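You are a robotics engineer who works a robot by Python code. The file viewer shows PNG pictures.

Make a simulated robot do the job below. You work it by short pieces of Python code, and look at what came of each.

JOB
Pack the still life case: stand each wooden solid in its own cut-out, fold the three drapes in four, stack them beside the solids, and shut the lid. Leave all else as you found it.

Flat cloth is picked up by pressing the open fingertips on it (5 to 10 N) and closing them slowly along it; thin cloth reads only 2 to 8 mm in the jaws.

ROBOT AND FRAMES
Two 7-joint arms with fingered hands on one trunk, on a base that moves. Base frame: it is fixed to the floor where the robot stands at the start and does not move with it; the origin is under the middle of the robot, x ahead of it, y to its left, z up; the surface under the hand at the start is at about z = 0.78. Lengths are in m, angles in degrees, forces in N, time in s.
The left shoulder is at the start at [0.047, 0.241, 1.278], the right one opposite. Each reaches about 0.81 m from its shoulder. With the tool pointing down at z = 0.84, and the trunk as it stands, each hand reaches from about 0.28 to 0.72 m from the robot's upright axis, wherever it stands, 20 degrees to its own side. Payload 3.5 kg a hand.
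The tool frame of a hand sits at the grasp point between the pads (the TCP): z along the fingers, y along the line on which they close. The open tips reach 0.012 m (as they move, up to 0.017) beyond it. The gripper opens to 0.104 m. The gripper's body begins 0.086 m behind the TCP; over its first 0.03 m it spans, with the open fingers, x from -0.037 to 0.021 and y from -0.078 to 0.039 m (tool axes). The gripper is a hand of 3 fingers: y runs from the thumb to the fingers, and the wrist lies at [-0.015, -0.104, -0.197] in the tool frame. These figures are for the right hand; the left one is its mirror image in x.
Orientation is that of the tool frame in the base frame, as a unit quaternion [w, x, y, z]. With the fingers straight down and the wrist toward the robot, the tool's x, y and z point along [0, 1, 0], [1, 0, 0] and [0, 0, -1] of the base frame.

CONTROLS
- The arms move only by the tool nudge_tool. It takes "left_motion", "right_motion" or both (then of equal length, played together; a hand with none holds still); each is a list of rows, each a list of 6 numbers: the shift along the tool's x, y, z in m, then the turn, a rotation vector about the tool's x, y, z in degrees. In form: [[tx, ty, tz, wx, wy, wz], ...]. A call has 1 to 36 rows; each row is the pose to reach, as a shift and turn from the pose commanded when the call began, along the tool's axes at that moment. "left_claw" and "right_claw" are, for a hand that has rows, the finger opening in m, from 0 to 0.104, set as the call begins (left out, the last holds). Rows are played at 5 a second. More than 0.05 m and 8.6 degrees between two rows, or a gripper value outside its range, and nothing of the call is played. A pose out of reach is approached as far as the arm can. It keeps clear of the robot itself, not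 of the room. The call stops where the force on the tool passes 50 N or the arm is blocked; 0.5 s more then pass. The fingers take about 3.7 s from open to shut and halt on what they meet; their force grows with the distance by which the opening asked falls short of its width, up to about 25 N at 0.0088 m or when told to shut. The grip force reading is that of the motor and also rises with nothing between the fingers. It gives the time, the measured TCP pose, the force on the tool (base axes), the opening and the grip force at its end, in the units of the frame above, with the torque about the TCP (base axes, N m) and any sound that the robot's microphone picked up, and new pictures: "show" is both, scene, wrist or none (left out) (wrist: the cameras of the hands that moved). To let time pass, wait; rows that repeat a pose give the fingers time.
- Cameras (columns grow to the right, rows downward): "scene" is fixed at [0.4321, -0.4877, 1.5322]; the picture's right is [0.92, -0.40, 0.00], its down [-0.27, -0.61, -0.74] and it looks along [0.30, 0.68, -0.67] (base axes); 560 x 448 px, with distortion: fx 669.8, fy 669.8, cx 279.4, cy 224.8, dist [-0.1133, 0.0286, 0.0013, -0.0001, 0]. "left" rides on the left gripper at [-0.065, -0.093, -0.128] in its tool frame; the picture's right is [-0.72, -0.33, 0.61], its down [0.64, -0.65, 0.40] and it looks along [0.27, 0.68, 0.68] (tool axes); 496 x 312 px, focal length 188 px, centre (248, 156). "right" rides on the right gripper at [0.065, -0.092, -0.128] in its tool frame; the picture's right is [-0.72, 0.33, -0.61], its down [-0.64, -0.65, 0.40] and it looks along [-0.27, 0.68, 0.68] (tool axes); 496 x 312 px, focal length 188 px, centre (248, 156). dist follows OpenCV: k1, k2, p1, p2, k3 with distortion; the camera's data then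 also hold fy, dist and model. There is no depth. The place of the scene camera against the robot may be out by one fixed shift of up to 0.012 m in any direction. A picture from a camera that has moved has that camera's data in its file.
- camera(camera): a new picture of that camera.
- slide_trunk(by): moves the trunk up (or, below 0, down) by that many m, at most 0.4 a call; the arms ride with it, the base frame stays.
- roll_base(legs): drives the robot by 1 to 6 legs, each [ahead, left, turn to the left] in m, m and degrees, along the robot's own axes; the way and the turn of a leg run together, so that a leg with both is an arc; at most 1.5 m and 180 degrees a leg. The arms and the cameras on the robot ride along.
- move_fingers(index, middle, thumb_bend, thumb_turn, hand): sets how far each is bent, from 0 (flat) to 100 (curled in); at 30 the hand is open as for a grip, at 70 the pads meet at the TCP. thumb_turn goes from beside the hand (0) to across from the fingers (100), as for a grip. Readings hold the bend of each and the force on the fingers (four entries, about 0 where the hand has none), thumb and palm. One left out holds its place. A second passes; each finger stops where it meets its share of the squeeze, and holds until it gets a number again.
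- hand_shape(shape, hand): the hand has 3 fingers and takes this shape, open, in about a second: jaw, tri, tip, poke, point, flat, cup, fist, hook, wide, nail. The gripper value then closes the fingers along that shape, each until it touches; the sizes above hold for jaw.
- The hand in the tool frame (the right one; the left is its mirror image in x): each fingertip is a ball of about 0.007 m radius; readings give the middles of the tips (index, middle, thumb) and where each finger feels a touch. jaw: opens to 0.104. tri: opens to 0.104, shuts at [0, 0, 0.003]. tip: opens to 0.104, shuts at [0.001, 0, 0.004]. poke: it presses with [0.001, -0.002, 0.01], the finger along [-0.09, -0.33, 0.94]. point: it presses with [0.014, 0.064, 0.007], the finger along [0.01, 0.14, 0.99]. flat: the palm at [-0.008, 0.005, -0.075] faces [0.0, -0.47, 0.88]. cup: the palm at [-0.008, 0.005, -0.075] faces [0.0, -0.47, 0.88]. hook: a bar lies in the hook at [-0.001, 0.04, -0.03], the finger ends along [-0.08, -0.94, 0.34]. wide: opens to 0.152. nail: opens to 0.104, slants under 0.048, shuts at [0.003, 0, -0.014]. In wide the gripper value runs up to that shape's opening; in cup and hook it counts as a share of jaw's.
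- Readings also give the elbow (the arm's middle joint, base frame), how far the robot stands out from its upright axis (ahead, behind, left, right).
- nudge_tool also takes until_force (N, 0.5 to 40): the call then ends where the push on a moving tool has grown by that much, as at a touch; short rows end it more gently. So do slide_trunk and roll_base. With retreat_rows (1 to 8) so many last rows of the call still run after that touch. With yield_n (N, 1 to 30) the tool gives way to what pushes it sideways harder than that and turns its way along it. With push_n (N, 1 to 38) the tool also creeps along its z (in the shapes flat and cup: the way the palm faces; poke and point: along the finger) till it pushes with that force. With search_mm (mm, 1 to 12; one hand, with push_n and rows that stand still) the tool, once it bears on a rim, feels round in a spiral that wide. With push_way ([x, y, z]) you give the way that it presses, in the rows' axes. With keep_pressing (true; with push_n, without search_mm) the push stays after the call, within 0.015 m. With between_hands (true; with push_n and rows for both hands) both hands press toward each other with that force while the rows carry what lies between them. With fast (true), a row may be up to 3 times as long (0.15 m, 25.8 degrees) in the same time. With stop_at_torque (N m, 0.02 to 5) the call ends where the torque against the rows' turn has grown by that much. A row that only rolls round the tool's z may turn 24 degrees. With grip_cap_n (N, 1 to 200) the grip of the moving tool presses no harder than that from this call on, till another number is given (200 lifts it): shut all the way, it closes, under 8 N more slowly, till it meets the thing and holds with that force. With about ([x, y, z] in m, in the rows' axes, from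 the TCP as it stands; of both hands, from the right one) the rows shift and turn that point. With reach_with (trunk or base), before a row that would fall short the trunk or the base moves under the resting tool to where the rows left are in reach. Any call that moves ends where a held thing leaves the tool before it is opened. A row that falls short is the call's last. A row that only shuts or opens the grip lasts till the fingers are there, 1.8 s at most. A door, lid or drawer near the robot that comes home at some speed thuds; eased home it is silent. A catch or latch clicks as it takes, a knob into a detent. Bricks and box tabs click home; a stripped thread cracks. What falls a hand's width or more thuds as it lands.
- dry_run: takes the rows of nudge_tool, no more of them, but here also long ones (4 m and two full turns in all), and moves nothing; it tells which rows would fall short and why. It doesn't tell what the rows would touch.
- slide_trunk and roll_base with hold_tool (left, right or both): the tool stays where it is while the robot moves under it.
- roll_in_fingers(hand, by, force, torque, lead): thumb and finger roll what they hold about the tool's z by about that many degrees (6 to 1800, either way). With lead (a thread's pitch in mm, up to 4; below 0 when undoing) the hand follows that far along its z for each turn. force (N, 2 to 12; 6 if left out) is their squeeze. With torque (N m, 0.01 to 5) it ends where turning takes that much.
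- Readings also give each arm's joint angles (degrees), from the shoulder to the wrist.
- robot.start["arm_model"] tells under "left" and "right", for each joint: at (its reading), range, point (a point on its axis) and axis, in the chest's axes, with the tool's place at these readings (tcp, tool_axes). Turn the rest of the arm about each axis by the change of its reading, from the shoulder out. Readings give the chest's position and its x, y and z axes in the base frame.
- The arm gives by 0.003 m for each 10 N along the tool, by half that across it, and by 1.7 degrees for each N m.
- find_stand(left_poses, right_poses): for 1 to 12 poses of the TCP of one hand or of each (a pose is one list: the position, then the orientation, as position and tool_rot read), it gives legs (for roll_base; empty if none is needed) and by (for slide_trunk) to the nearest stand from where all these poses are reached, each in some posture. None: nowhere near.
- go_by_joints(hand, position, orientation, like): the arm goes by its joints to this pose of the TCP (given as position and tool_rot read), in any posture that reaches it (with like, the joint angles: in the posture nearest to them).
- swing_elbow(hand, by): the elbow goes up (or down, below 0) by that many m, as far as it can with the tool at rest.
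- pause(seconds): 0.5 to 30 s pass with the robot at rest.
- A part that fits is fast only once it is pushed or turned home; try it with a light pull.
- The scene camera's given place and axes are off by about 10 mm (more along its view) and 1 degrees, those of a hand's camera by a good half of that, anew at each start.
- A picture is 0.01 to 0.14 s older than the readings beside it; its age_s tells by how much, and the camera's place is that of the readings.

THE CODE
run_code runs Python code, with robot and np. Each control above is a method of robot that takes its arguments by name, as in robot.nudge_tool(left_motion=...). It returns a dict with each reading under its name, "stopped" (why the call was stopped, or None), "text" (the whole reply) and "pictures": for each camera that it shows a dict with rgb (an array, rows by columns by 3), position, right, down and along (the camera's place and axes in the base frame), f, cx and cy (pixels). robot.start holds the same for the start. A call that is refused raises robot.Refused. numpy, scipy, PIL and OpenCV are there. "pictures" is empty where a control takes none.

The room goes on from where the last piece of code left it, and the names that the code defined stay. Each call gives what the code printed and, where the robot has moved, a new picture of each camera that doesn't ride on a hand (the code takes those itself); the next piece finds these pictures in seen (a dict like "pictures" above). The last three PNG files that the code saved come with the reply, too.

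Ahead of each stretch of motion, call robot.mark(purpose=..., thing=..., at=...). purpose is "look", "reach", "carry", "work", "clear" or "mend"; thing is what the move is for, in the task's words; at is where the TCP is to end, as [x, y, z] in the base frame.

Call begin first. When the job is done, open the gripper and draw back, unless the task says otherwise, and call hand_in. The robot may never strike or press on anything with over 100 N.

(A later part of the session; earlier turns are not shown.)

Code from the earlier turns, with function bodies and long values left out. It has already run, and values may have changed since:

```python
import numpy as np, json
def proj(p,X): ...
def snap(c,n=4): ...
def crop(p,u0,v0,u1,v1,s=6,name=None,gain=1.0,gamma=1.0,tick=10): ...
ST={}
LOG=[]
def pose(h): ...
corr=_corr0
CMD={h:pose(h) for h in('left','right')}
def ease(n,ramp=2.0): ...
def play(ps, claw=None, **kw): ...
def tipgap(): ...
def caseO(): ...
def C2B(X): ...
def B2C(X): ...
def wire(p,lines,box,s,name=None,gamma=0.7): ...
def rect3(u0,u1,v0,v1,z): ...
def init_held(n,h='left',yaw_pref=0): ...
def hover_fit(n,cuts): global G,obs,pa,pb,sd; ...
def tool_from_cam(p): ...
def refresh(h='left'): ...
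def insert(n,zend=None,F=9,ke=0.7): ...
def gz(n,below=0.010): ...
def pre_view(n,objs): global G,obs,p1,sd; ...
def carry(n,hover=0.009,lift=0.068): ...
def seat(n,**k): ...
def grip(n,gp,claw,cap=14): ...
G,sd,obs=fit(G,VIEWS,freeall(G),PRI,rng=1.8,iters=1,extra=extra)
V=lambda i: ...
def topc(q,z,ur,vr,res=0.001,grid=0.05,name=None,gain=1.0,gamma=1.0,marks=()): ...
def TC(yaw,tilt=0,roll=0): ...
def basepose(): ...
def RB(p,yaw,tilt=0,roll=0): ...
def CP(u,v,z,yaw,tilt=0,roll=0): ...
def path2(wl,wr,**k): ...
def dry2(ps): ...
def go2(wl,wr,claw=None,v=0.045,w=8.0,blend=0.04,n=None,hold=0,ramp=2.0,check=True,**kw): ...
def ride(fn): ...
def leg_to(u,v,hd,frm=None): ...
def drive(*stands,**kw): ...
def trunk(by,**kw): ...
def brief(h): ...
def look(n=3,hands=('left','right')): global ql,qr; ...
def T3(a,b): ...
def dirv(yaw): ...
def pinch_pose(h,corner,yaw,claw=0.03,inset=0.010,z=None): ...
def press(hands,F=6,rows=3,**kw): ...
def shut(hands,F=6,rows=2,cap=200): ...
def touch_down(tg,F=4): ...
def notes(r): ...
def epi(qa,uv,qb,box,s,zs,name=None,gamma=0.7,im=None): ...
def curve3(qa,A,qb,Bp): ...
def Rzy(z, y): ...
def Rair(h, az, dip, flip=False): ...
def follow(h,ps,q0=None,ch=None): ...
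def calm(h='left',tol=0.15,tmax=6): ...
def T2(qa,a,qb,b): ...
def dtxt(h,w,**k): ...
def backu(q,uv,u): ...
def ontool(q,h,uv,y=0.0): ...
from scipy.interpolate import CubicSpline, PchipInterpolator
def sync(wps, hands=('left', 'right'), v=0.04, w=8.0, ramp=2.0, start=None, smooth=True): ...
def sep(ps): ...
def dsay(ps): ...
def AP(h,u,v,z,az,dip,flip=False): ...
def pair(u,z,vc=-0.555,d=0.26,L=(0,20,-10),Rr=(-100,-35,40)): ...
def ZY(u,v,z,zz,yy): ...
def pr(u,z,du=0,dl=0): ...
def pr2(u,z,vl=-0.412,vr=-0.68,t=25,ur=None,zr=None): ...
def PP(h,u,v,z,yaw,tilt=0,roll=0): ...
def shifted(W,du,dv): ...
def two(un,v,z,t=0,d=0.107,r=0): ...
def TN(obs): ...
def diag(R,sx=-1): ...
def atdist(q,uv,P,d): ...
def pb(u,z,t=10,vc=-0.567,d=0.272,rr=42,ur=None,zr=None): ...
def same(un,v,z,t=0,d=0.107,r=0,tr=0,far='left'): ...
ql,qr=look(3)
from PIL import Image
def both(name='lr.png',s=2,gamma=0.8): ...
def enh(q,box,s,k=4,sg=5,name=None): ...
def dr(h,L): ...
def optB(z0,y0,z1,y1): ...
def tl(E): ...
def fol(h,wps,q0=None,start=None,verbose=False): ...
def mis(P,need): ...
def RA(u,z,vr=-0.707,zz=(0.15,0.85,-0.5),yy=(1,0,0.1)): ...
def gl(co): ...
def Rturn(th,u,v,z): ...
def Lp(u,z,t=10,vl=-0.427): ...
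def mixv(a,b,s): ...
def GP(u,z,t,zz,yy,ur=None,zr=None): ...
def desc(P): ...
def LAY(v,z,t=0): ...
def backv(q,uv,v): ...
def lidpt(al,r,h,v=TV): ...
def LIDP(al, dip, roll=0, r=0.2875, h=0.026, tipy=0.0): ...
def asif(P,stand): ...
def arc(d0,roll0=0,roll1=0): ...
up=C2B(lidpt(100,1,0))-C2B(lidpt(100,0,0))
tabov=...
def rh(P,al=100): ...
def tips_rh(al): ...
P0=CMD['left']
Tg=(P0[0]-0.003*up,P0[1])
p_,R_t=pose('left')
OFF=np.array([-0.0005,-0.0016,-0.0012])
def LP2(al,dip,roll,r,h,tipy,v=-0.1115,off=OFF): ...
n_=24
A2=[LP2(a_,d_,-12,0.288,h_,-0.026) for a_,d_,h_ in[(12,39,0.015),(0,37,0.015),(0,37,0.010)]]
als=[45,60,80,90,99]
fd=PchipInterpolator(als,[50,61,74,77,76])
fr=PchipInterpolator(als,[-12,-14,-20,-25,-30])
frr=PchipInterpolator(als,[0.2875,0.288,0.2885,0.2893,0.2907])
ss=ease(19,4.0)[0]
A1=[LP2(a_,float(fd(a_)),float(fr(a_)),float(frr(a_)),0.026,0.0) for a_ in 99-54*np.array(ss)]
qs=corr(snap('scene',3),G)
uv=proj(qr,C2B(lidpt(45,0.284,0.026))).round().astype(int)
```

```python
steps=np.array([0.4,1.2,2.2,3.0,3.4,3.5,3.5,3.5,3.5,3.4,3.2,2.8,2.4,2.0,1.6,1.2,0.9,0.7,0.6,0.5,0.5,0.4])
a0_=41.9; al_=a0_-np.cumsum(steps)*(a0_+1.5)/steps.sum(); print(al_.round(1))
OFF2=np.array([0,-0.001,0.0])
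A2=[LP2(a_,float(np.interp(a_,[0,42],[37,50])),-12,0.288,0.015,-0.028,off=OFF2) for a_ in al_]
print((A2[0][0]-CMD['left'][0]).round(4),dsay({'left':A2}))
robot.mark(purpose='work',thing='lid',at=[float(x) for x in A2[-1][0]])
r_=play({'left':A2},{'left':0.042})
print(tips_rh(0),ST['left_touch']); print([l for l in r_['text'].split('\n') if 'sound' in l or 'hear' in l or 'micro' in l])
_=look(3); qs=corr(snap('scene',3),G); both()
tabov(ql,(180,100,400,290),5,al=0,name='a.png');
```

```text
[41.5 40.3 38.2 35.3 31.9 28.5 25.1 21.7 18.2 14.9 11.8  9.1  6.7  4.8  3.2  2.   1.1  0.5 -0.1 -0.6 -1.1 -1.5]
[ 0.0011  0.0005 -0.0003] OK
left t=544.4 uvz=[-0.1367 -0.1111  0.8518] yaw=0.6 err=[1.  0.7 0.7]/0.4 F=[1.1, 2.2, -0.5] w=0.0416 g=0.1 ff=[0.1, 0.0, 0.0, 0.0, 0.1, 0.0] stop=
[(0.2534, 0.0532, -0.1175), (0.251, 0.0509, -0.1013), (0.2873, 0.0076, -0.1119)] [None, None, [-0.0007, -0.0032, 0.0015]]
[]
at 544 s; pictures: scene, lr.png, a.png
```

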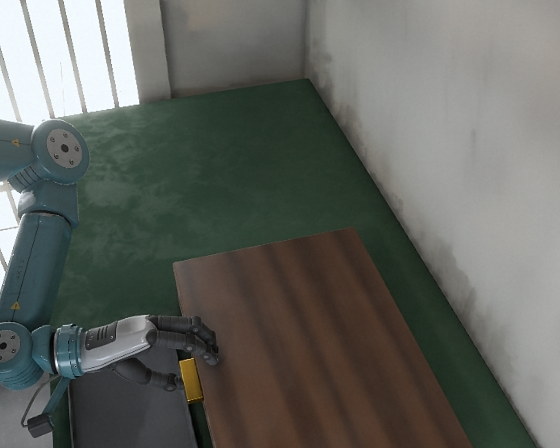

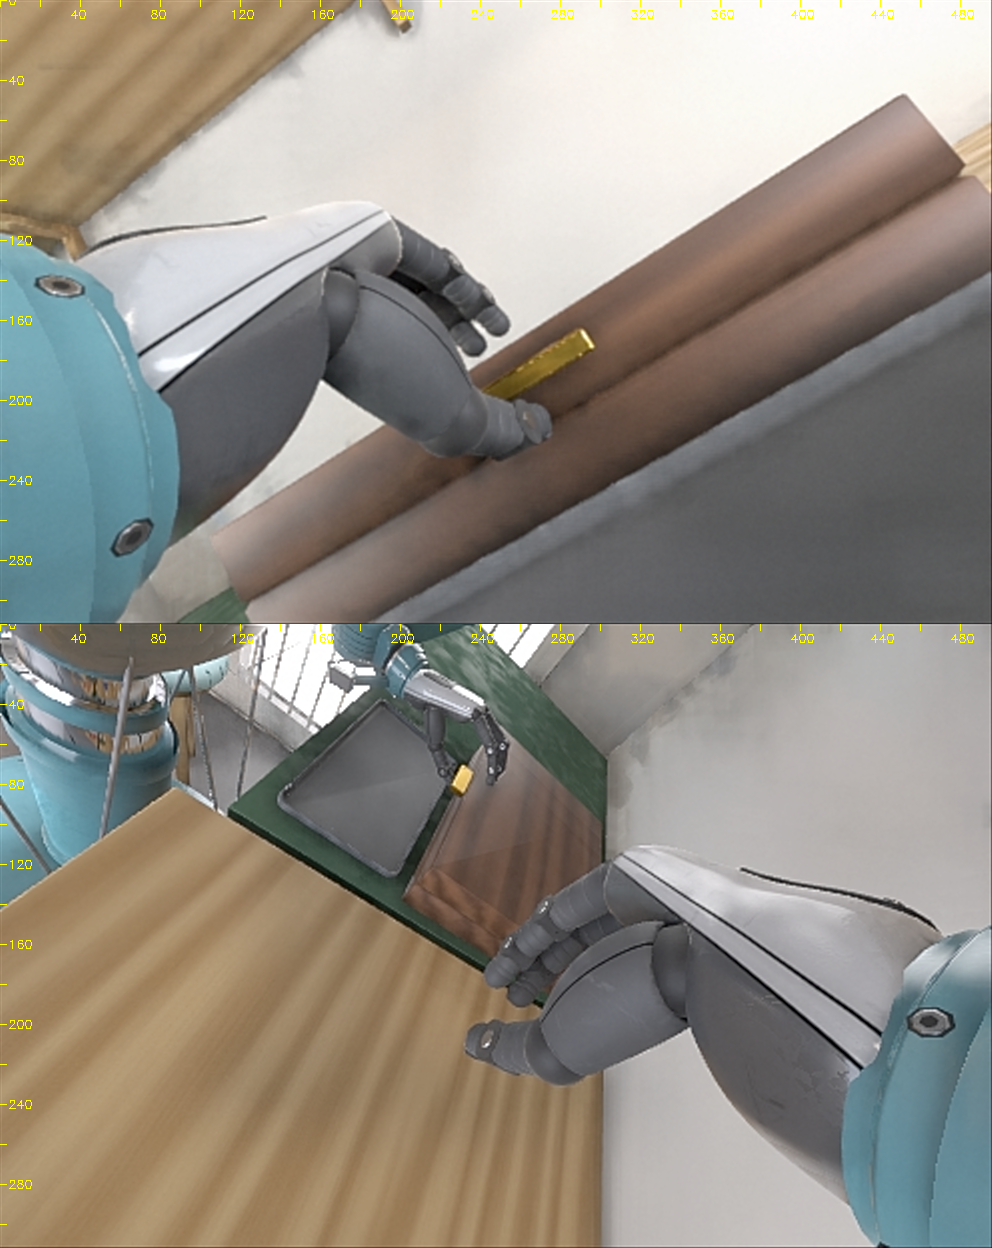

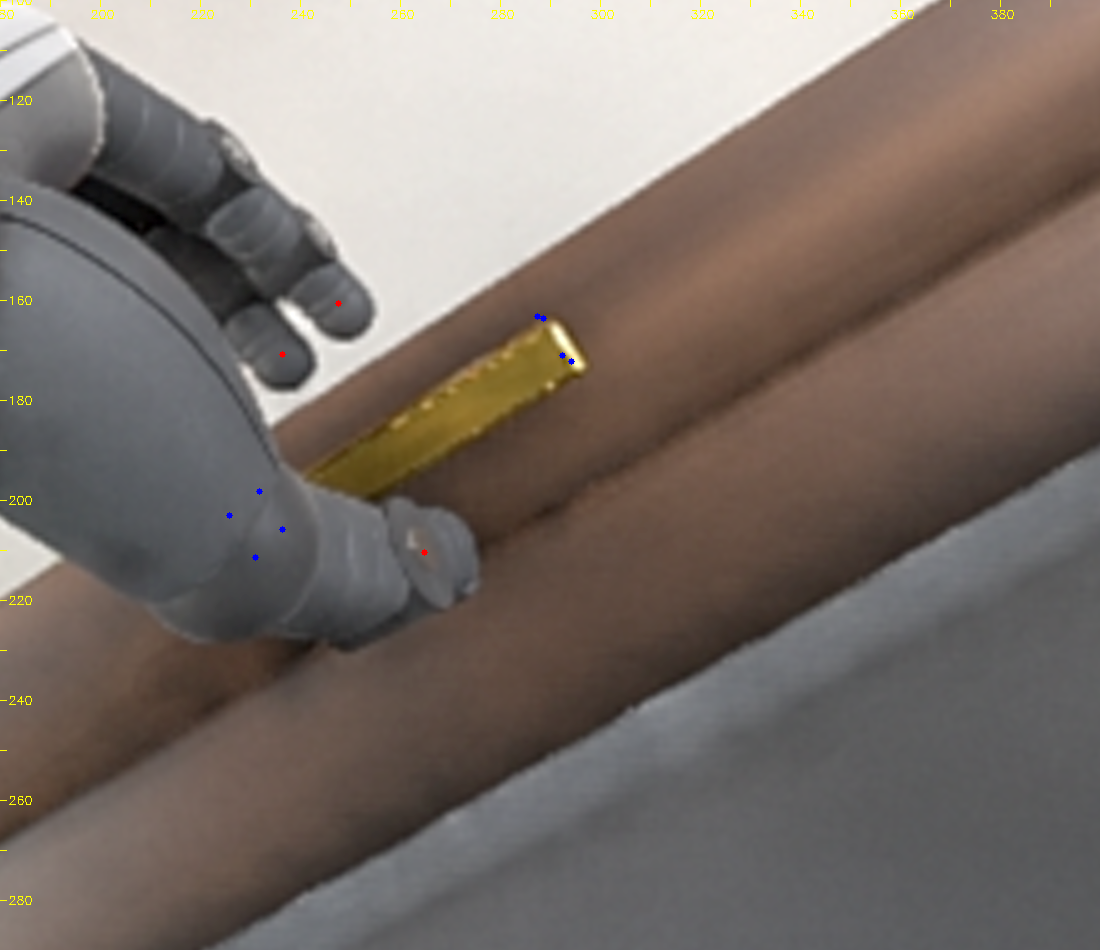

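```python
_=look(8)
a=crop(ql,440,40,496,110,10,None); b=crop(ql,95,255,151,312,10,None)
b=np.vstack([b,np.zeros((a.shape[0]-b.shape[0],b.shape[1],3),np.uint8)])
Image.fromarray(np.hstack([a,b])).save('a.png')
crop(qr,190,100,270,180,10,'b.png',gamma=0.7)
for uv in [(452,47),(482.5,82),(486,88),(106,270),(120,299),(123,303)]: print(uv,backu(ql,uv,-0.135))
print(r_['text'][:1500])
```

```text
(452, 47) [-0.135 -0.31   0.858]
(482.5, 82) [-0.135 -0.31   0.822]
(486, 88) [-0.135 -0.309  0.817]
(106, 270) [-0.135  0.068  0.856]
(120, 299) [-0.135  0.068  0.824]
(123, 303) [-0.135  0.067  0.819]
clock: 544.4
left_position: [0.5115, 0.0102, 0.8518]
left_tool_rot: [0.397, 0.699, 0.552, 0.222]
left_contact_force: [1.1, 2.2, -0.5]
left_wrist_torque: [-0.06, -0.06, -0.42]
left_width: 0.0416
left_grasp_force: 0.1
left_shape: jaw
left_bend: [54.0, 54.0, 54.0, 100.0]
left_finger forces: [0.1, 0.0, 0.0, 0.0, 0.1, 0.0]
left_fingertips: [[-0.0059, 0.0282, 0.0042], [0.0106, 0.028, 0.0041], [0.0, -0.0285, 0.0032]]
left_joint angles: [65.1, 27.6, -119.0, 121.1, -50.0, -99.8, 113.6]
left_elbow: [0.41, 0.334, 0.981]
right_position: [0.4755, -0.4042, 1.0157]
right_tool_rot: [0.002, 0.152, 0.988, 0.003]
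right_contact_force: [-0.2, 0.4, -0.4]
right_wrist_torque: [-0.03, -0.05, -0.02]
right_width: 0.0186
right_grasp_force: 0.0
right_shape: jaw
right_bend: [62.0, 62.0, 63.0, 100.0]
right_finger forces: [0.0, 0.1, 0.0, 0.0, 0.1, 0.1]
right_fingertips: [[0.0057, 0.0162, 0.0034], [-0.0118, 0.0162, 0.0045], [-0.0009, -0.0176, 0.0023]]
right_joint angles: [77.0, 72.0, -49.3, 92.1, -63.8, 89.8, 122.3]
right_elbow: [0.192, -0.524, 1.125]
left joints allow a turn about the tool's z of: [300.0, -110.0]
trunk travel left (down, up): [-0.249, 0.505]
robot x, y, heading: [0.0652, 0.0143, -7.3]
stands out: [0.51, 0.24, 0.43, 0.58]
chest position: [0.126, 0.0091, 1.1555]
chest axes: [[0.9775, -0.1228, -0.1715], [0.1247, 0.9922, 0.0001], [0.1702, -0.0214, 0.9852]]
stops so far: 1, the hardest at 62 N
at 544 s; pictures: a.png, b.png
```

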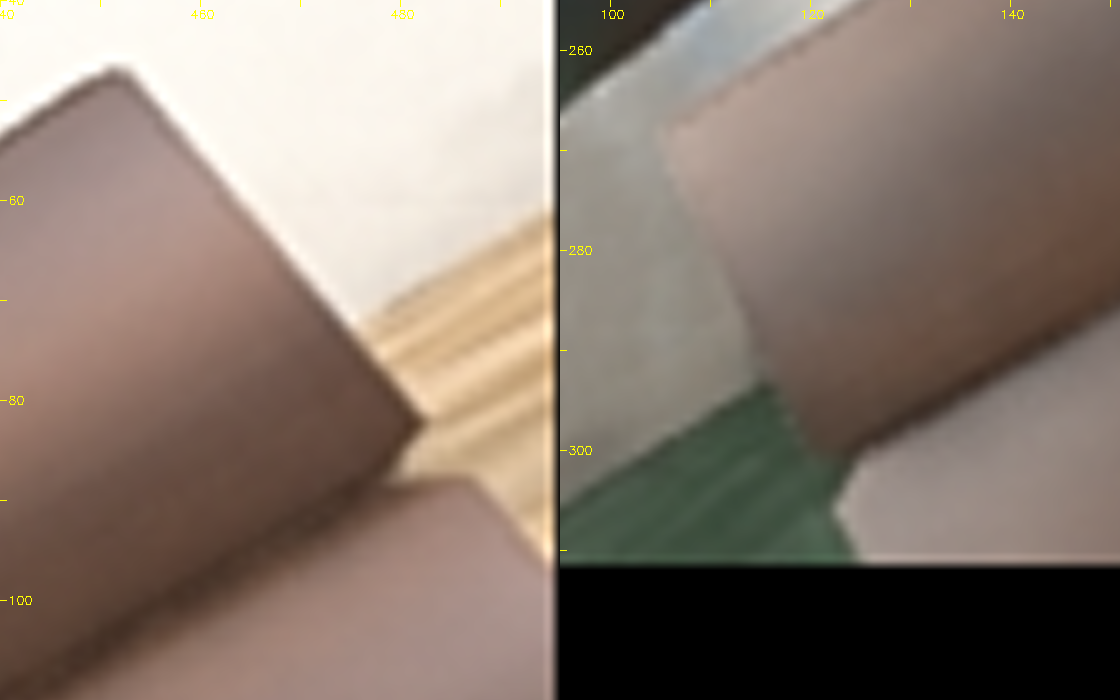

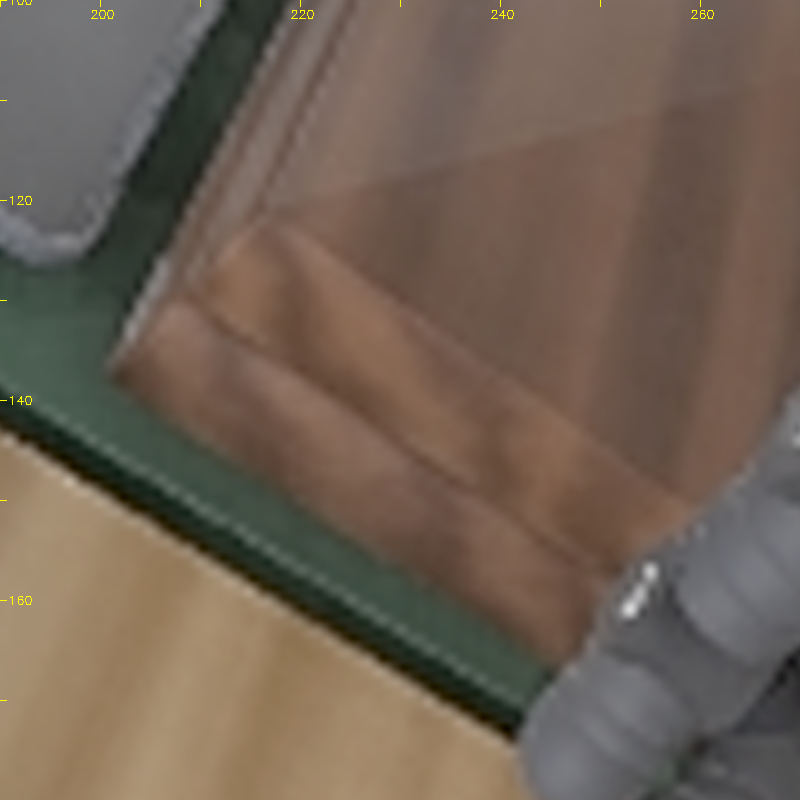

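```python
PR=CMD['right']
def RS(du_,dz_): return (PR[0]+C2B([du_,0,dz_])-C2B([0,0,0]),PR[1])
W=[(CP(-0.162,-0.110,0.858,0,52,-12),RS(-0.005,0.002)),(CP(-0.182,-0.095,0.895,0,48,-12),RS(-0.015,0.008)),(CP(-0.185,-0.02,1.0,0,42,-10),RS(-0.04,0.02))]
ps=sync(W,v=0.03,w=7,ramp=3); s_=dsay(ps); print(len(ps['left']),s_)
if s_=='OK':
    robot.mark(purpose='clear',thing='lid',at=[float(x) for x in W[-1][0][0]])
    play(ps,{'left':0.062,'right':0.062})
    _=look(3); both()
```

```text
10 left hand would fall short: row 5, 6, 7, 8, 9, 10 (row 5: the arm would meet the robot's body; short by 0.03 m and 2.0 degrees; th
at 544 s; pictures: scene
```

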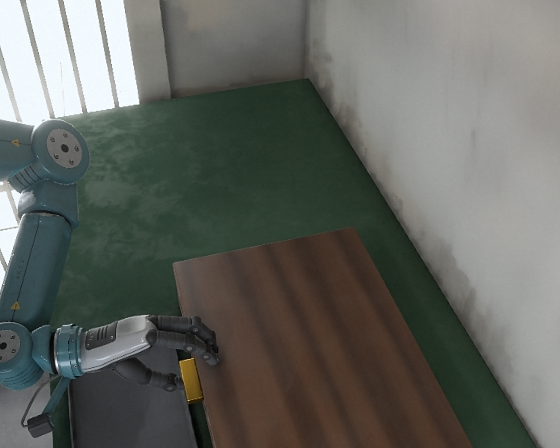

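```python
W=[(CP(-0.150,-0.085,0.854,0,52,-14),RS(-0.005,0.002)),(CP(-0.156,-0.045,0.885,-3,46,-18),RS(-0.015,0.008)),(CP(-0.14,0.04,1.0,-8,34,-20),RS(-0.04,0.02))]
ps=sync(W,v=0.03,w=7,ramp=3); s_=dsay(ps); print(len(ps['left']),s_)
print([tuple(float(x) for x in rh(p_[0]+p_[1]@np.array([0,-0.038,0.003]),0)) for p_ in ps['left']])
if s_=='OK':
    robot.mark(purpose='clear',thing='lid',at=[float(x) for x in W[-1][0][0]])
    play(ps,{'left':0.062,'right':0.062})
    _=look(3); both()
```

```text
11 left hand would fall short: row 6, 7, 8, 9, 10, 11 (row 6: joint 4 at its end (1 is at the shoulder); short by 0.011 m and 1.0 deg
[(0.2965, -0.0004, -0.1084), (0.3034, 0.0009, -0.096), (0.3096, 0.008, -0.0741), (0.3147, 0.0281, -0.0523), (0.3184, 0.0496, -0.032), (0.3194, 0.0719, -0.0125), (0.318, 0.0952, 0.0057), (0.3144, 0.1194, 0.0222), (0.31, 0.14, 0.0345), (0.3069, 0.1527, 0.0411), (0.3058, 0.1569, 0.0431)]
at 544 s; pictures: scene
```

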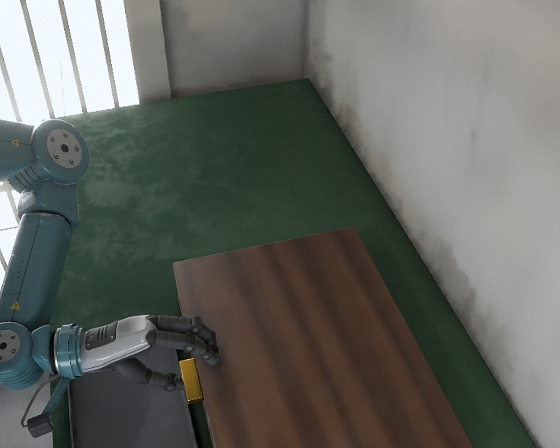

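```python
W=[(CP(-0.148,-0.085,0.854,0,52,-13),RS(-0.005,0.002)),(CP(-0.148,-0.045,0.885,0,47,-13),RS(-0.015,0.008)),(CP(-0.065,0.12,1.0,0,36,-10),RS(-0.04,0.02))]
ps=sync(W,v=0.032,w=7,ramp=3); s_=dsay(ps); print(len(ps['left']),s_)
print([tuple(float(x) for x in rh(p_[0]+p_[1]@np.array([0,-0.038,0.003]),0)) for p_ in ps['left']])
if s_=='OK':
    robot.mark(purpose='clear',thing='lid',at=[float(x) for x in W[-1][0][0]])
    play(ps,{'left':0.062,'right':0.062})
    _=look(3); both()
```

```text
13 left hand would fall short: row 6, 7, 8, 9, 10, 11, 12 (row 6: joint 4 at its end (1 is at the shoulder); short by 0.009 m and 1.0
[(0.2965, -0.0004, -0.108), (0.3027, 0.0012, -0.0943), (0.3069, 0.0105, -0.0715), (0.3078, 0.0324, -0.0495), (0.3062, 0.0515, -0.0256), (0.3015, 0.0699, -0.0018), (0.2939, 0.0876, 0.0217), (0.2836, 0.1045, 0.0447), (0.2709, 0.1205, 0.067), (0.256, 0.1354, 0.0886), (0.242, 0.147, 0.106), (0.2331, 0.1536, 0.1161), (0.23, 0.1558, 0.1195)]
at 544 s; pictures: scene
```

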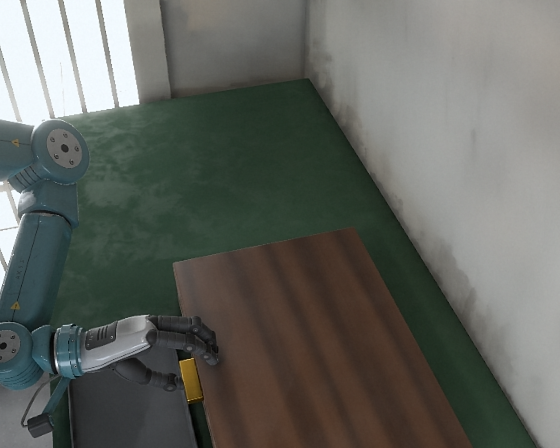

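```python
ok=None
for c3,c4 in [((-0.10,-0.055,0.955,0,44,-10),(-0.05,-0.04,1.03,0,38,-10)),((-0.08,-0.06,0.95,0,46,-8),(-0.02,-0.05,1.03,0,40,-8))]:
    W=[(CP(-0.147,-0.085,0.854,0,52,-12),RS(-0.004,0.002)),(CP(-0.143,-0.066,0.897,0,48,-11),RS(-0.012,0.006)),(CP(*c3),RS(-0.026,0.013)),(CP(*c4),RS(-0.04,0.02))]
    ps=sync(W,v=0.028,w=7,ramp=3); s_=dsay(ps); print(len(ps['left']),s_)
    if s_=='OK': ok=ps; break
print([tuple(float(x) for x in rh(p_[0]+p_[1]@np.array([0,-0.038,0.003]),0)) for p_ in ps['left']])
if ok:
    robot.mark(purpose='clear',thing='lid',at=[float(x) for x in W[-1][0][0]])
    play(ps,{'left':0.062,'right':0.062})
    _=look(3); both()
```

```text
12 OK
[(0.2959, -0.0004, -0.1084), (0.301, 0.0006, -0.0958), (0.3049, 0.0114, -0.0778), (0.3036, 0.0374, -0.0687), (0.296, 0.0629, -0.0638), (0.2797, 0.084, -0.0599), (0.2629, 0.1046, -0.056), (0.2484, 0.1272, -0.0517), (0.2344, 0.15, -0.0473), (0.223, 0.1692, -0.0436), (0.2163, 0.1809, -0.0413), (0.2141, 0.1848, -0.0405)]
left t=547.3 uvz=[-0.0498 -0.0391  1.0302] yaw=0.2 err=[0.3 0.8 0.2]/0.2 F=[0.5, 1.4, -0.4] w=0.0601 g=0.1 ff=[0.0, 0.1, 0.0, 0.1, 0.0, 0.0] stop=
right t=547.3 uvz=[-0.1561 -0.5265  1.0354] yaw=80.3 err=[ 0.6 -1.9 -4.6]/0.5 F=[0.1, 0.2, -0.3] w=0.0621 g=0.1 ff=[0.1, 0.1, 0.0, 0.0, 0.0, 0.1] stop=
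at 547 s; pictures: scene, lr.png
```

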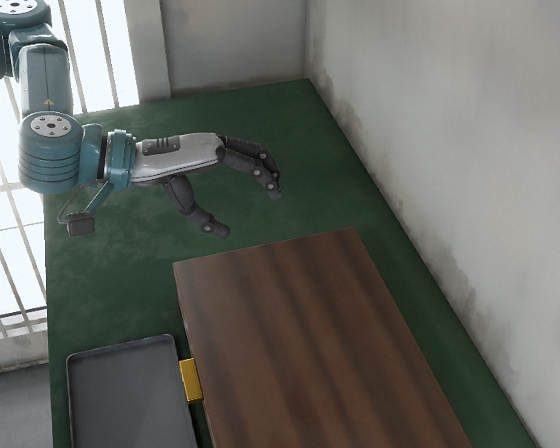

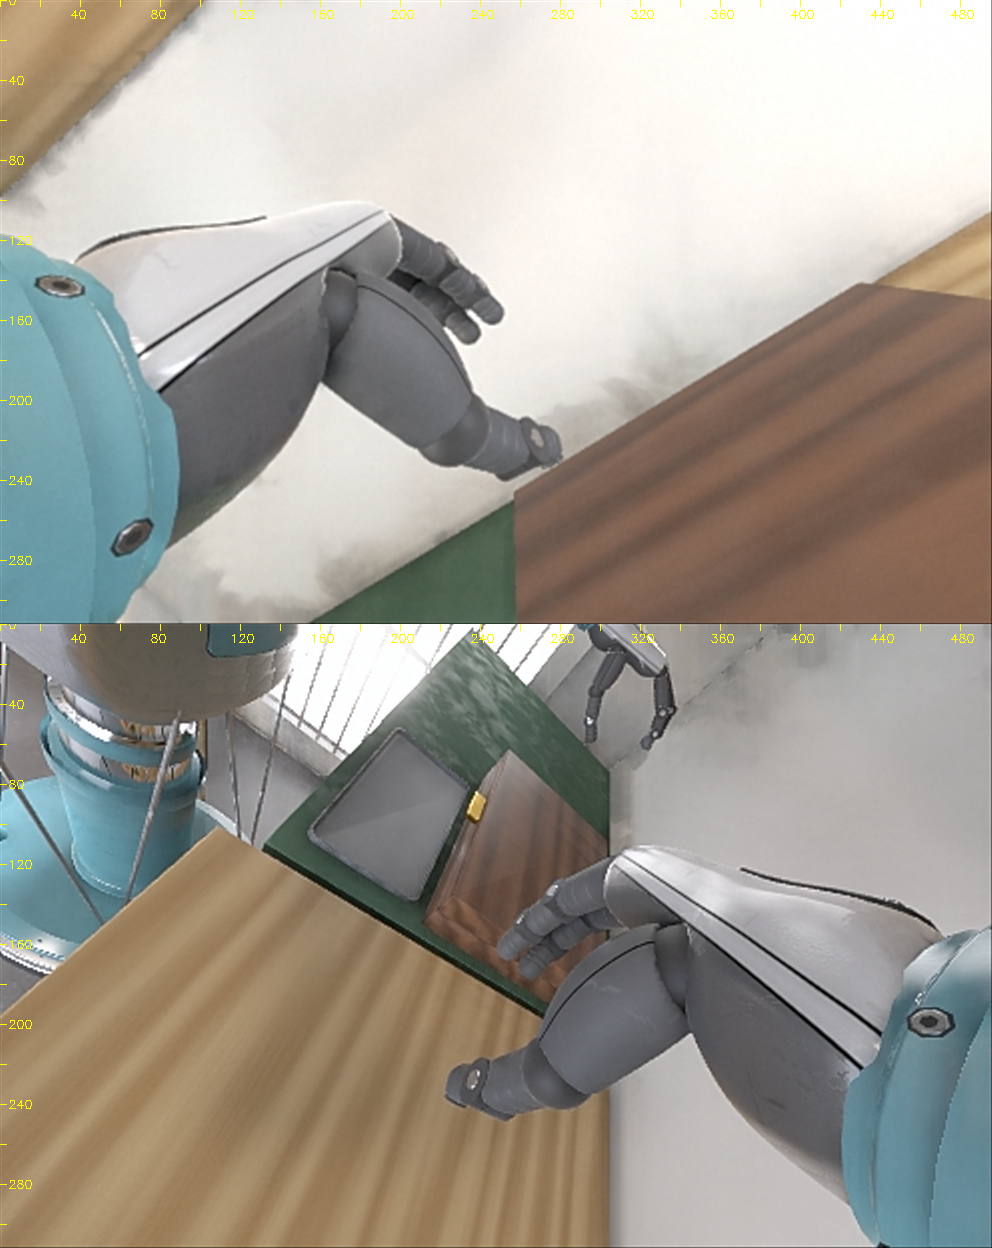

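```python
q_=snap('scene',4); s0=robot.start['pictures']['scene']['rgb']
Image.fromarray(np.hstack([s0,np.clip(q_['rgb'],0,255).astype(np.uint8)])).save('a.png')
print(sorted({l for x in LOG for l in x.get('text','').split('\n') if any(w in l.lower() for w in('sound','thud','heard','crack'))})[:10])
```

```text
[]
at 547 s; pictures: a.png
```

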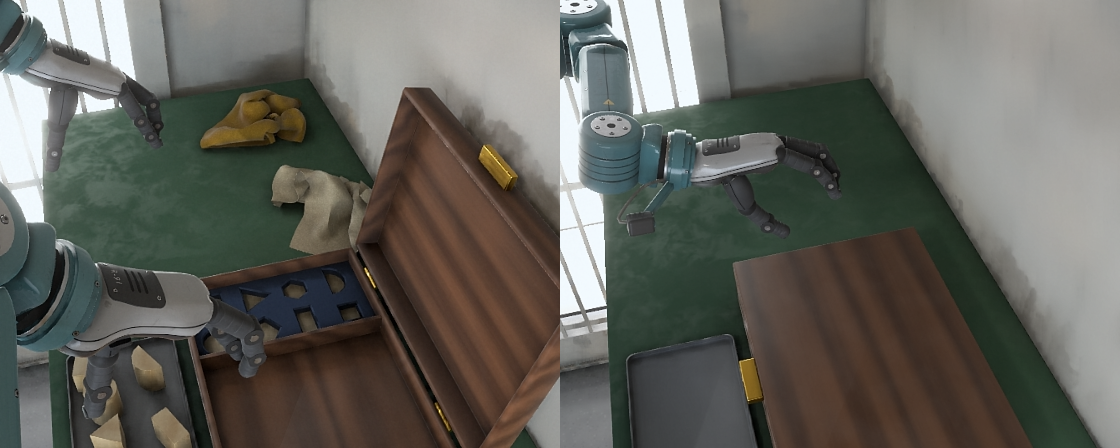

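Request:
hand_in()

```text
Handed in.
```

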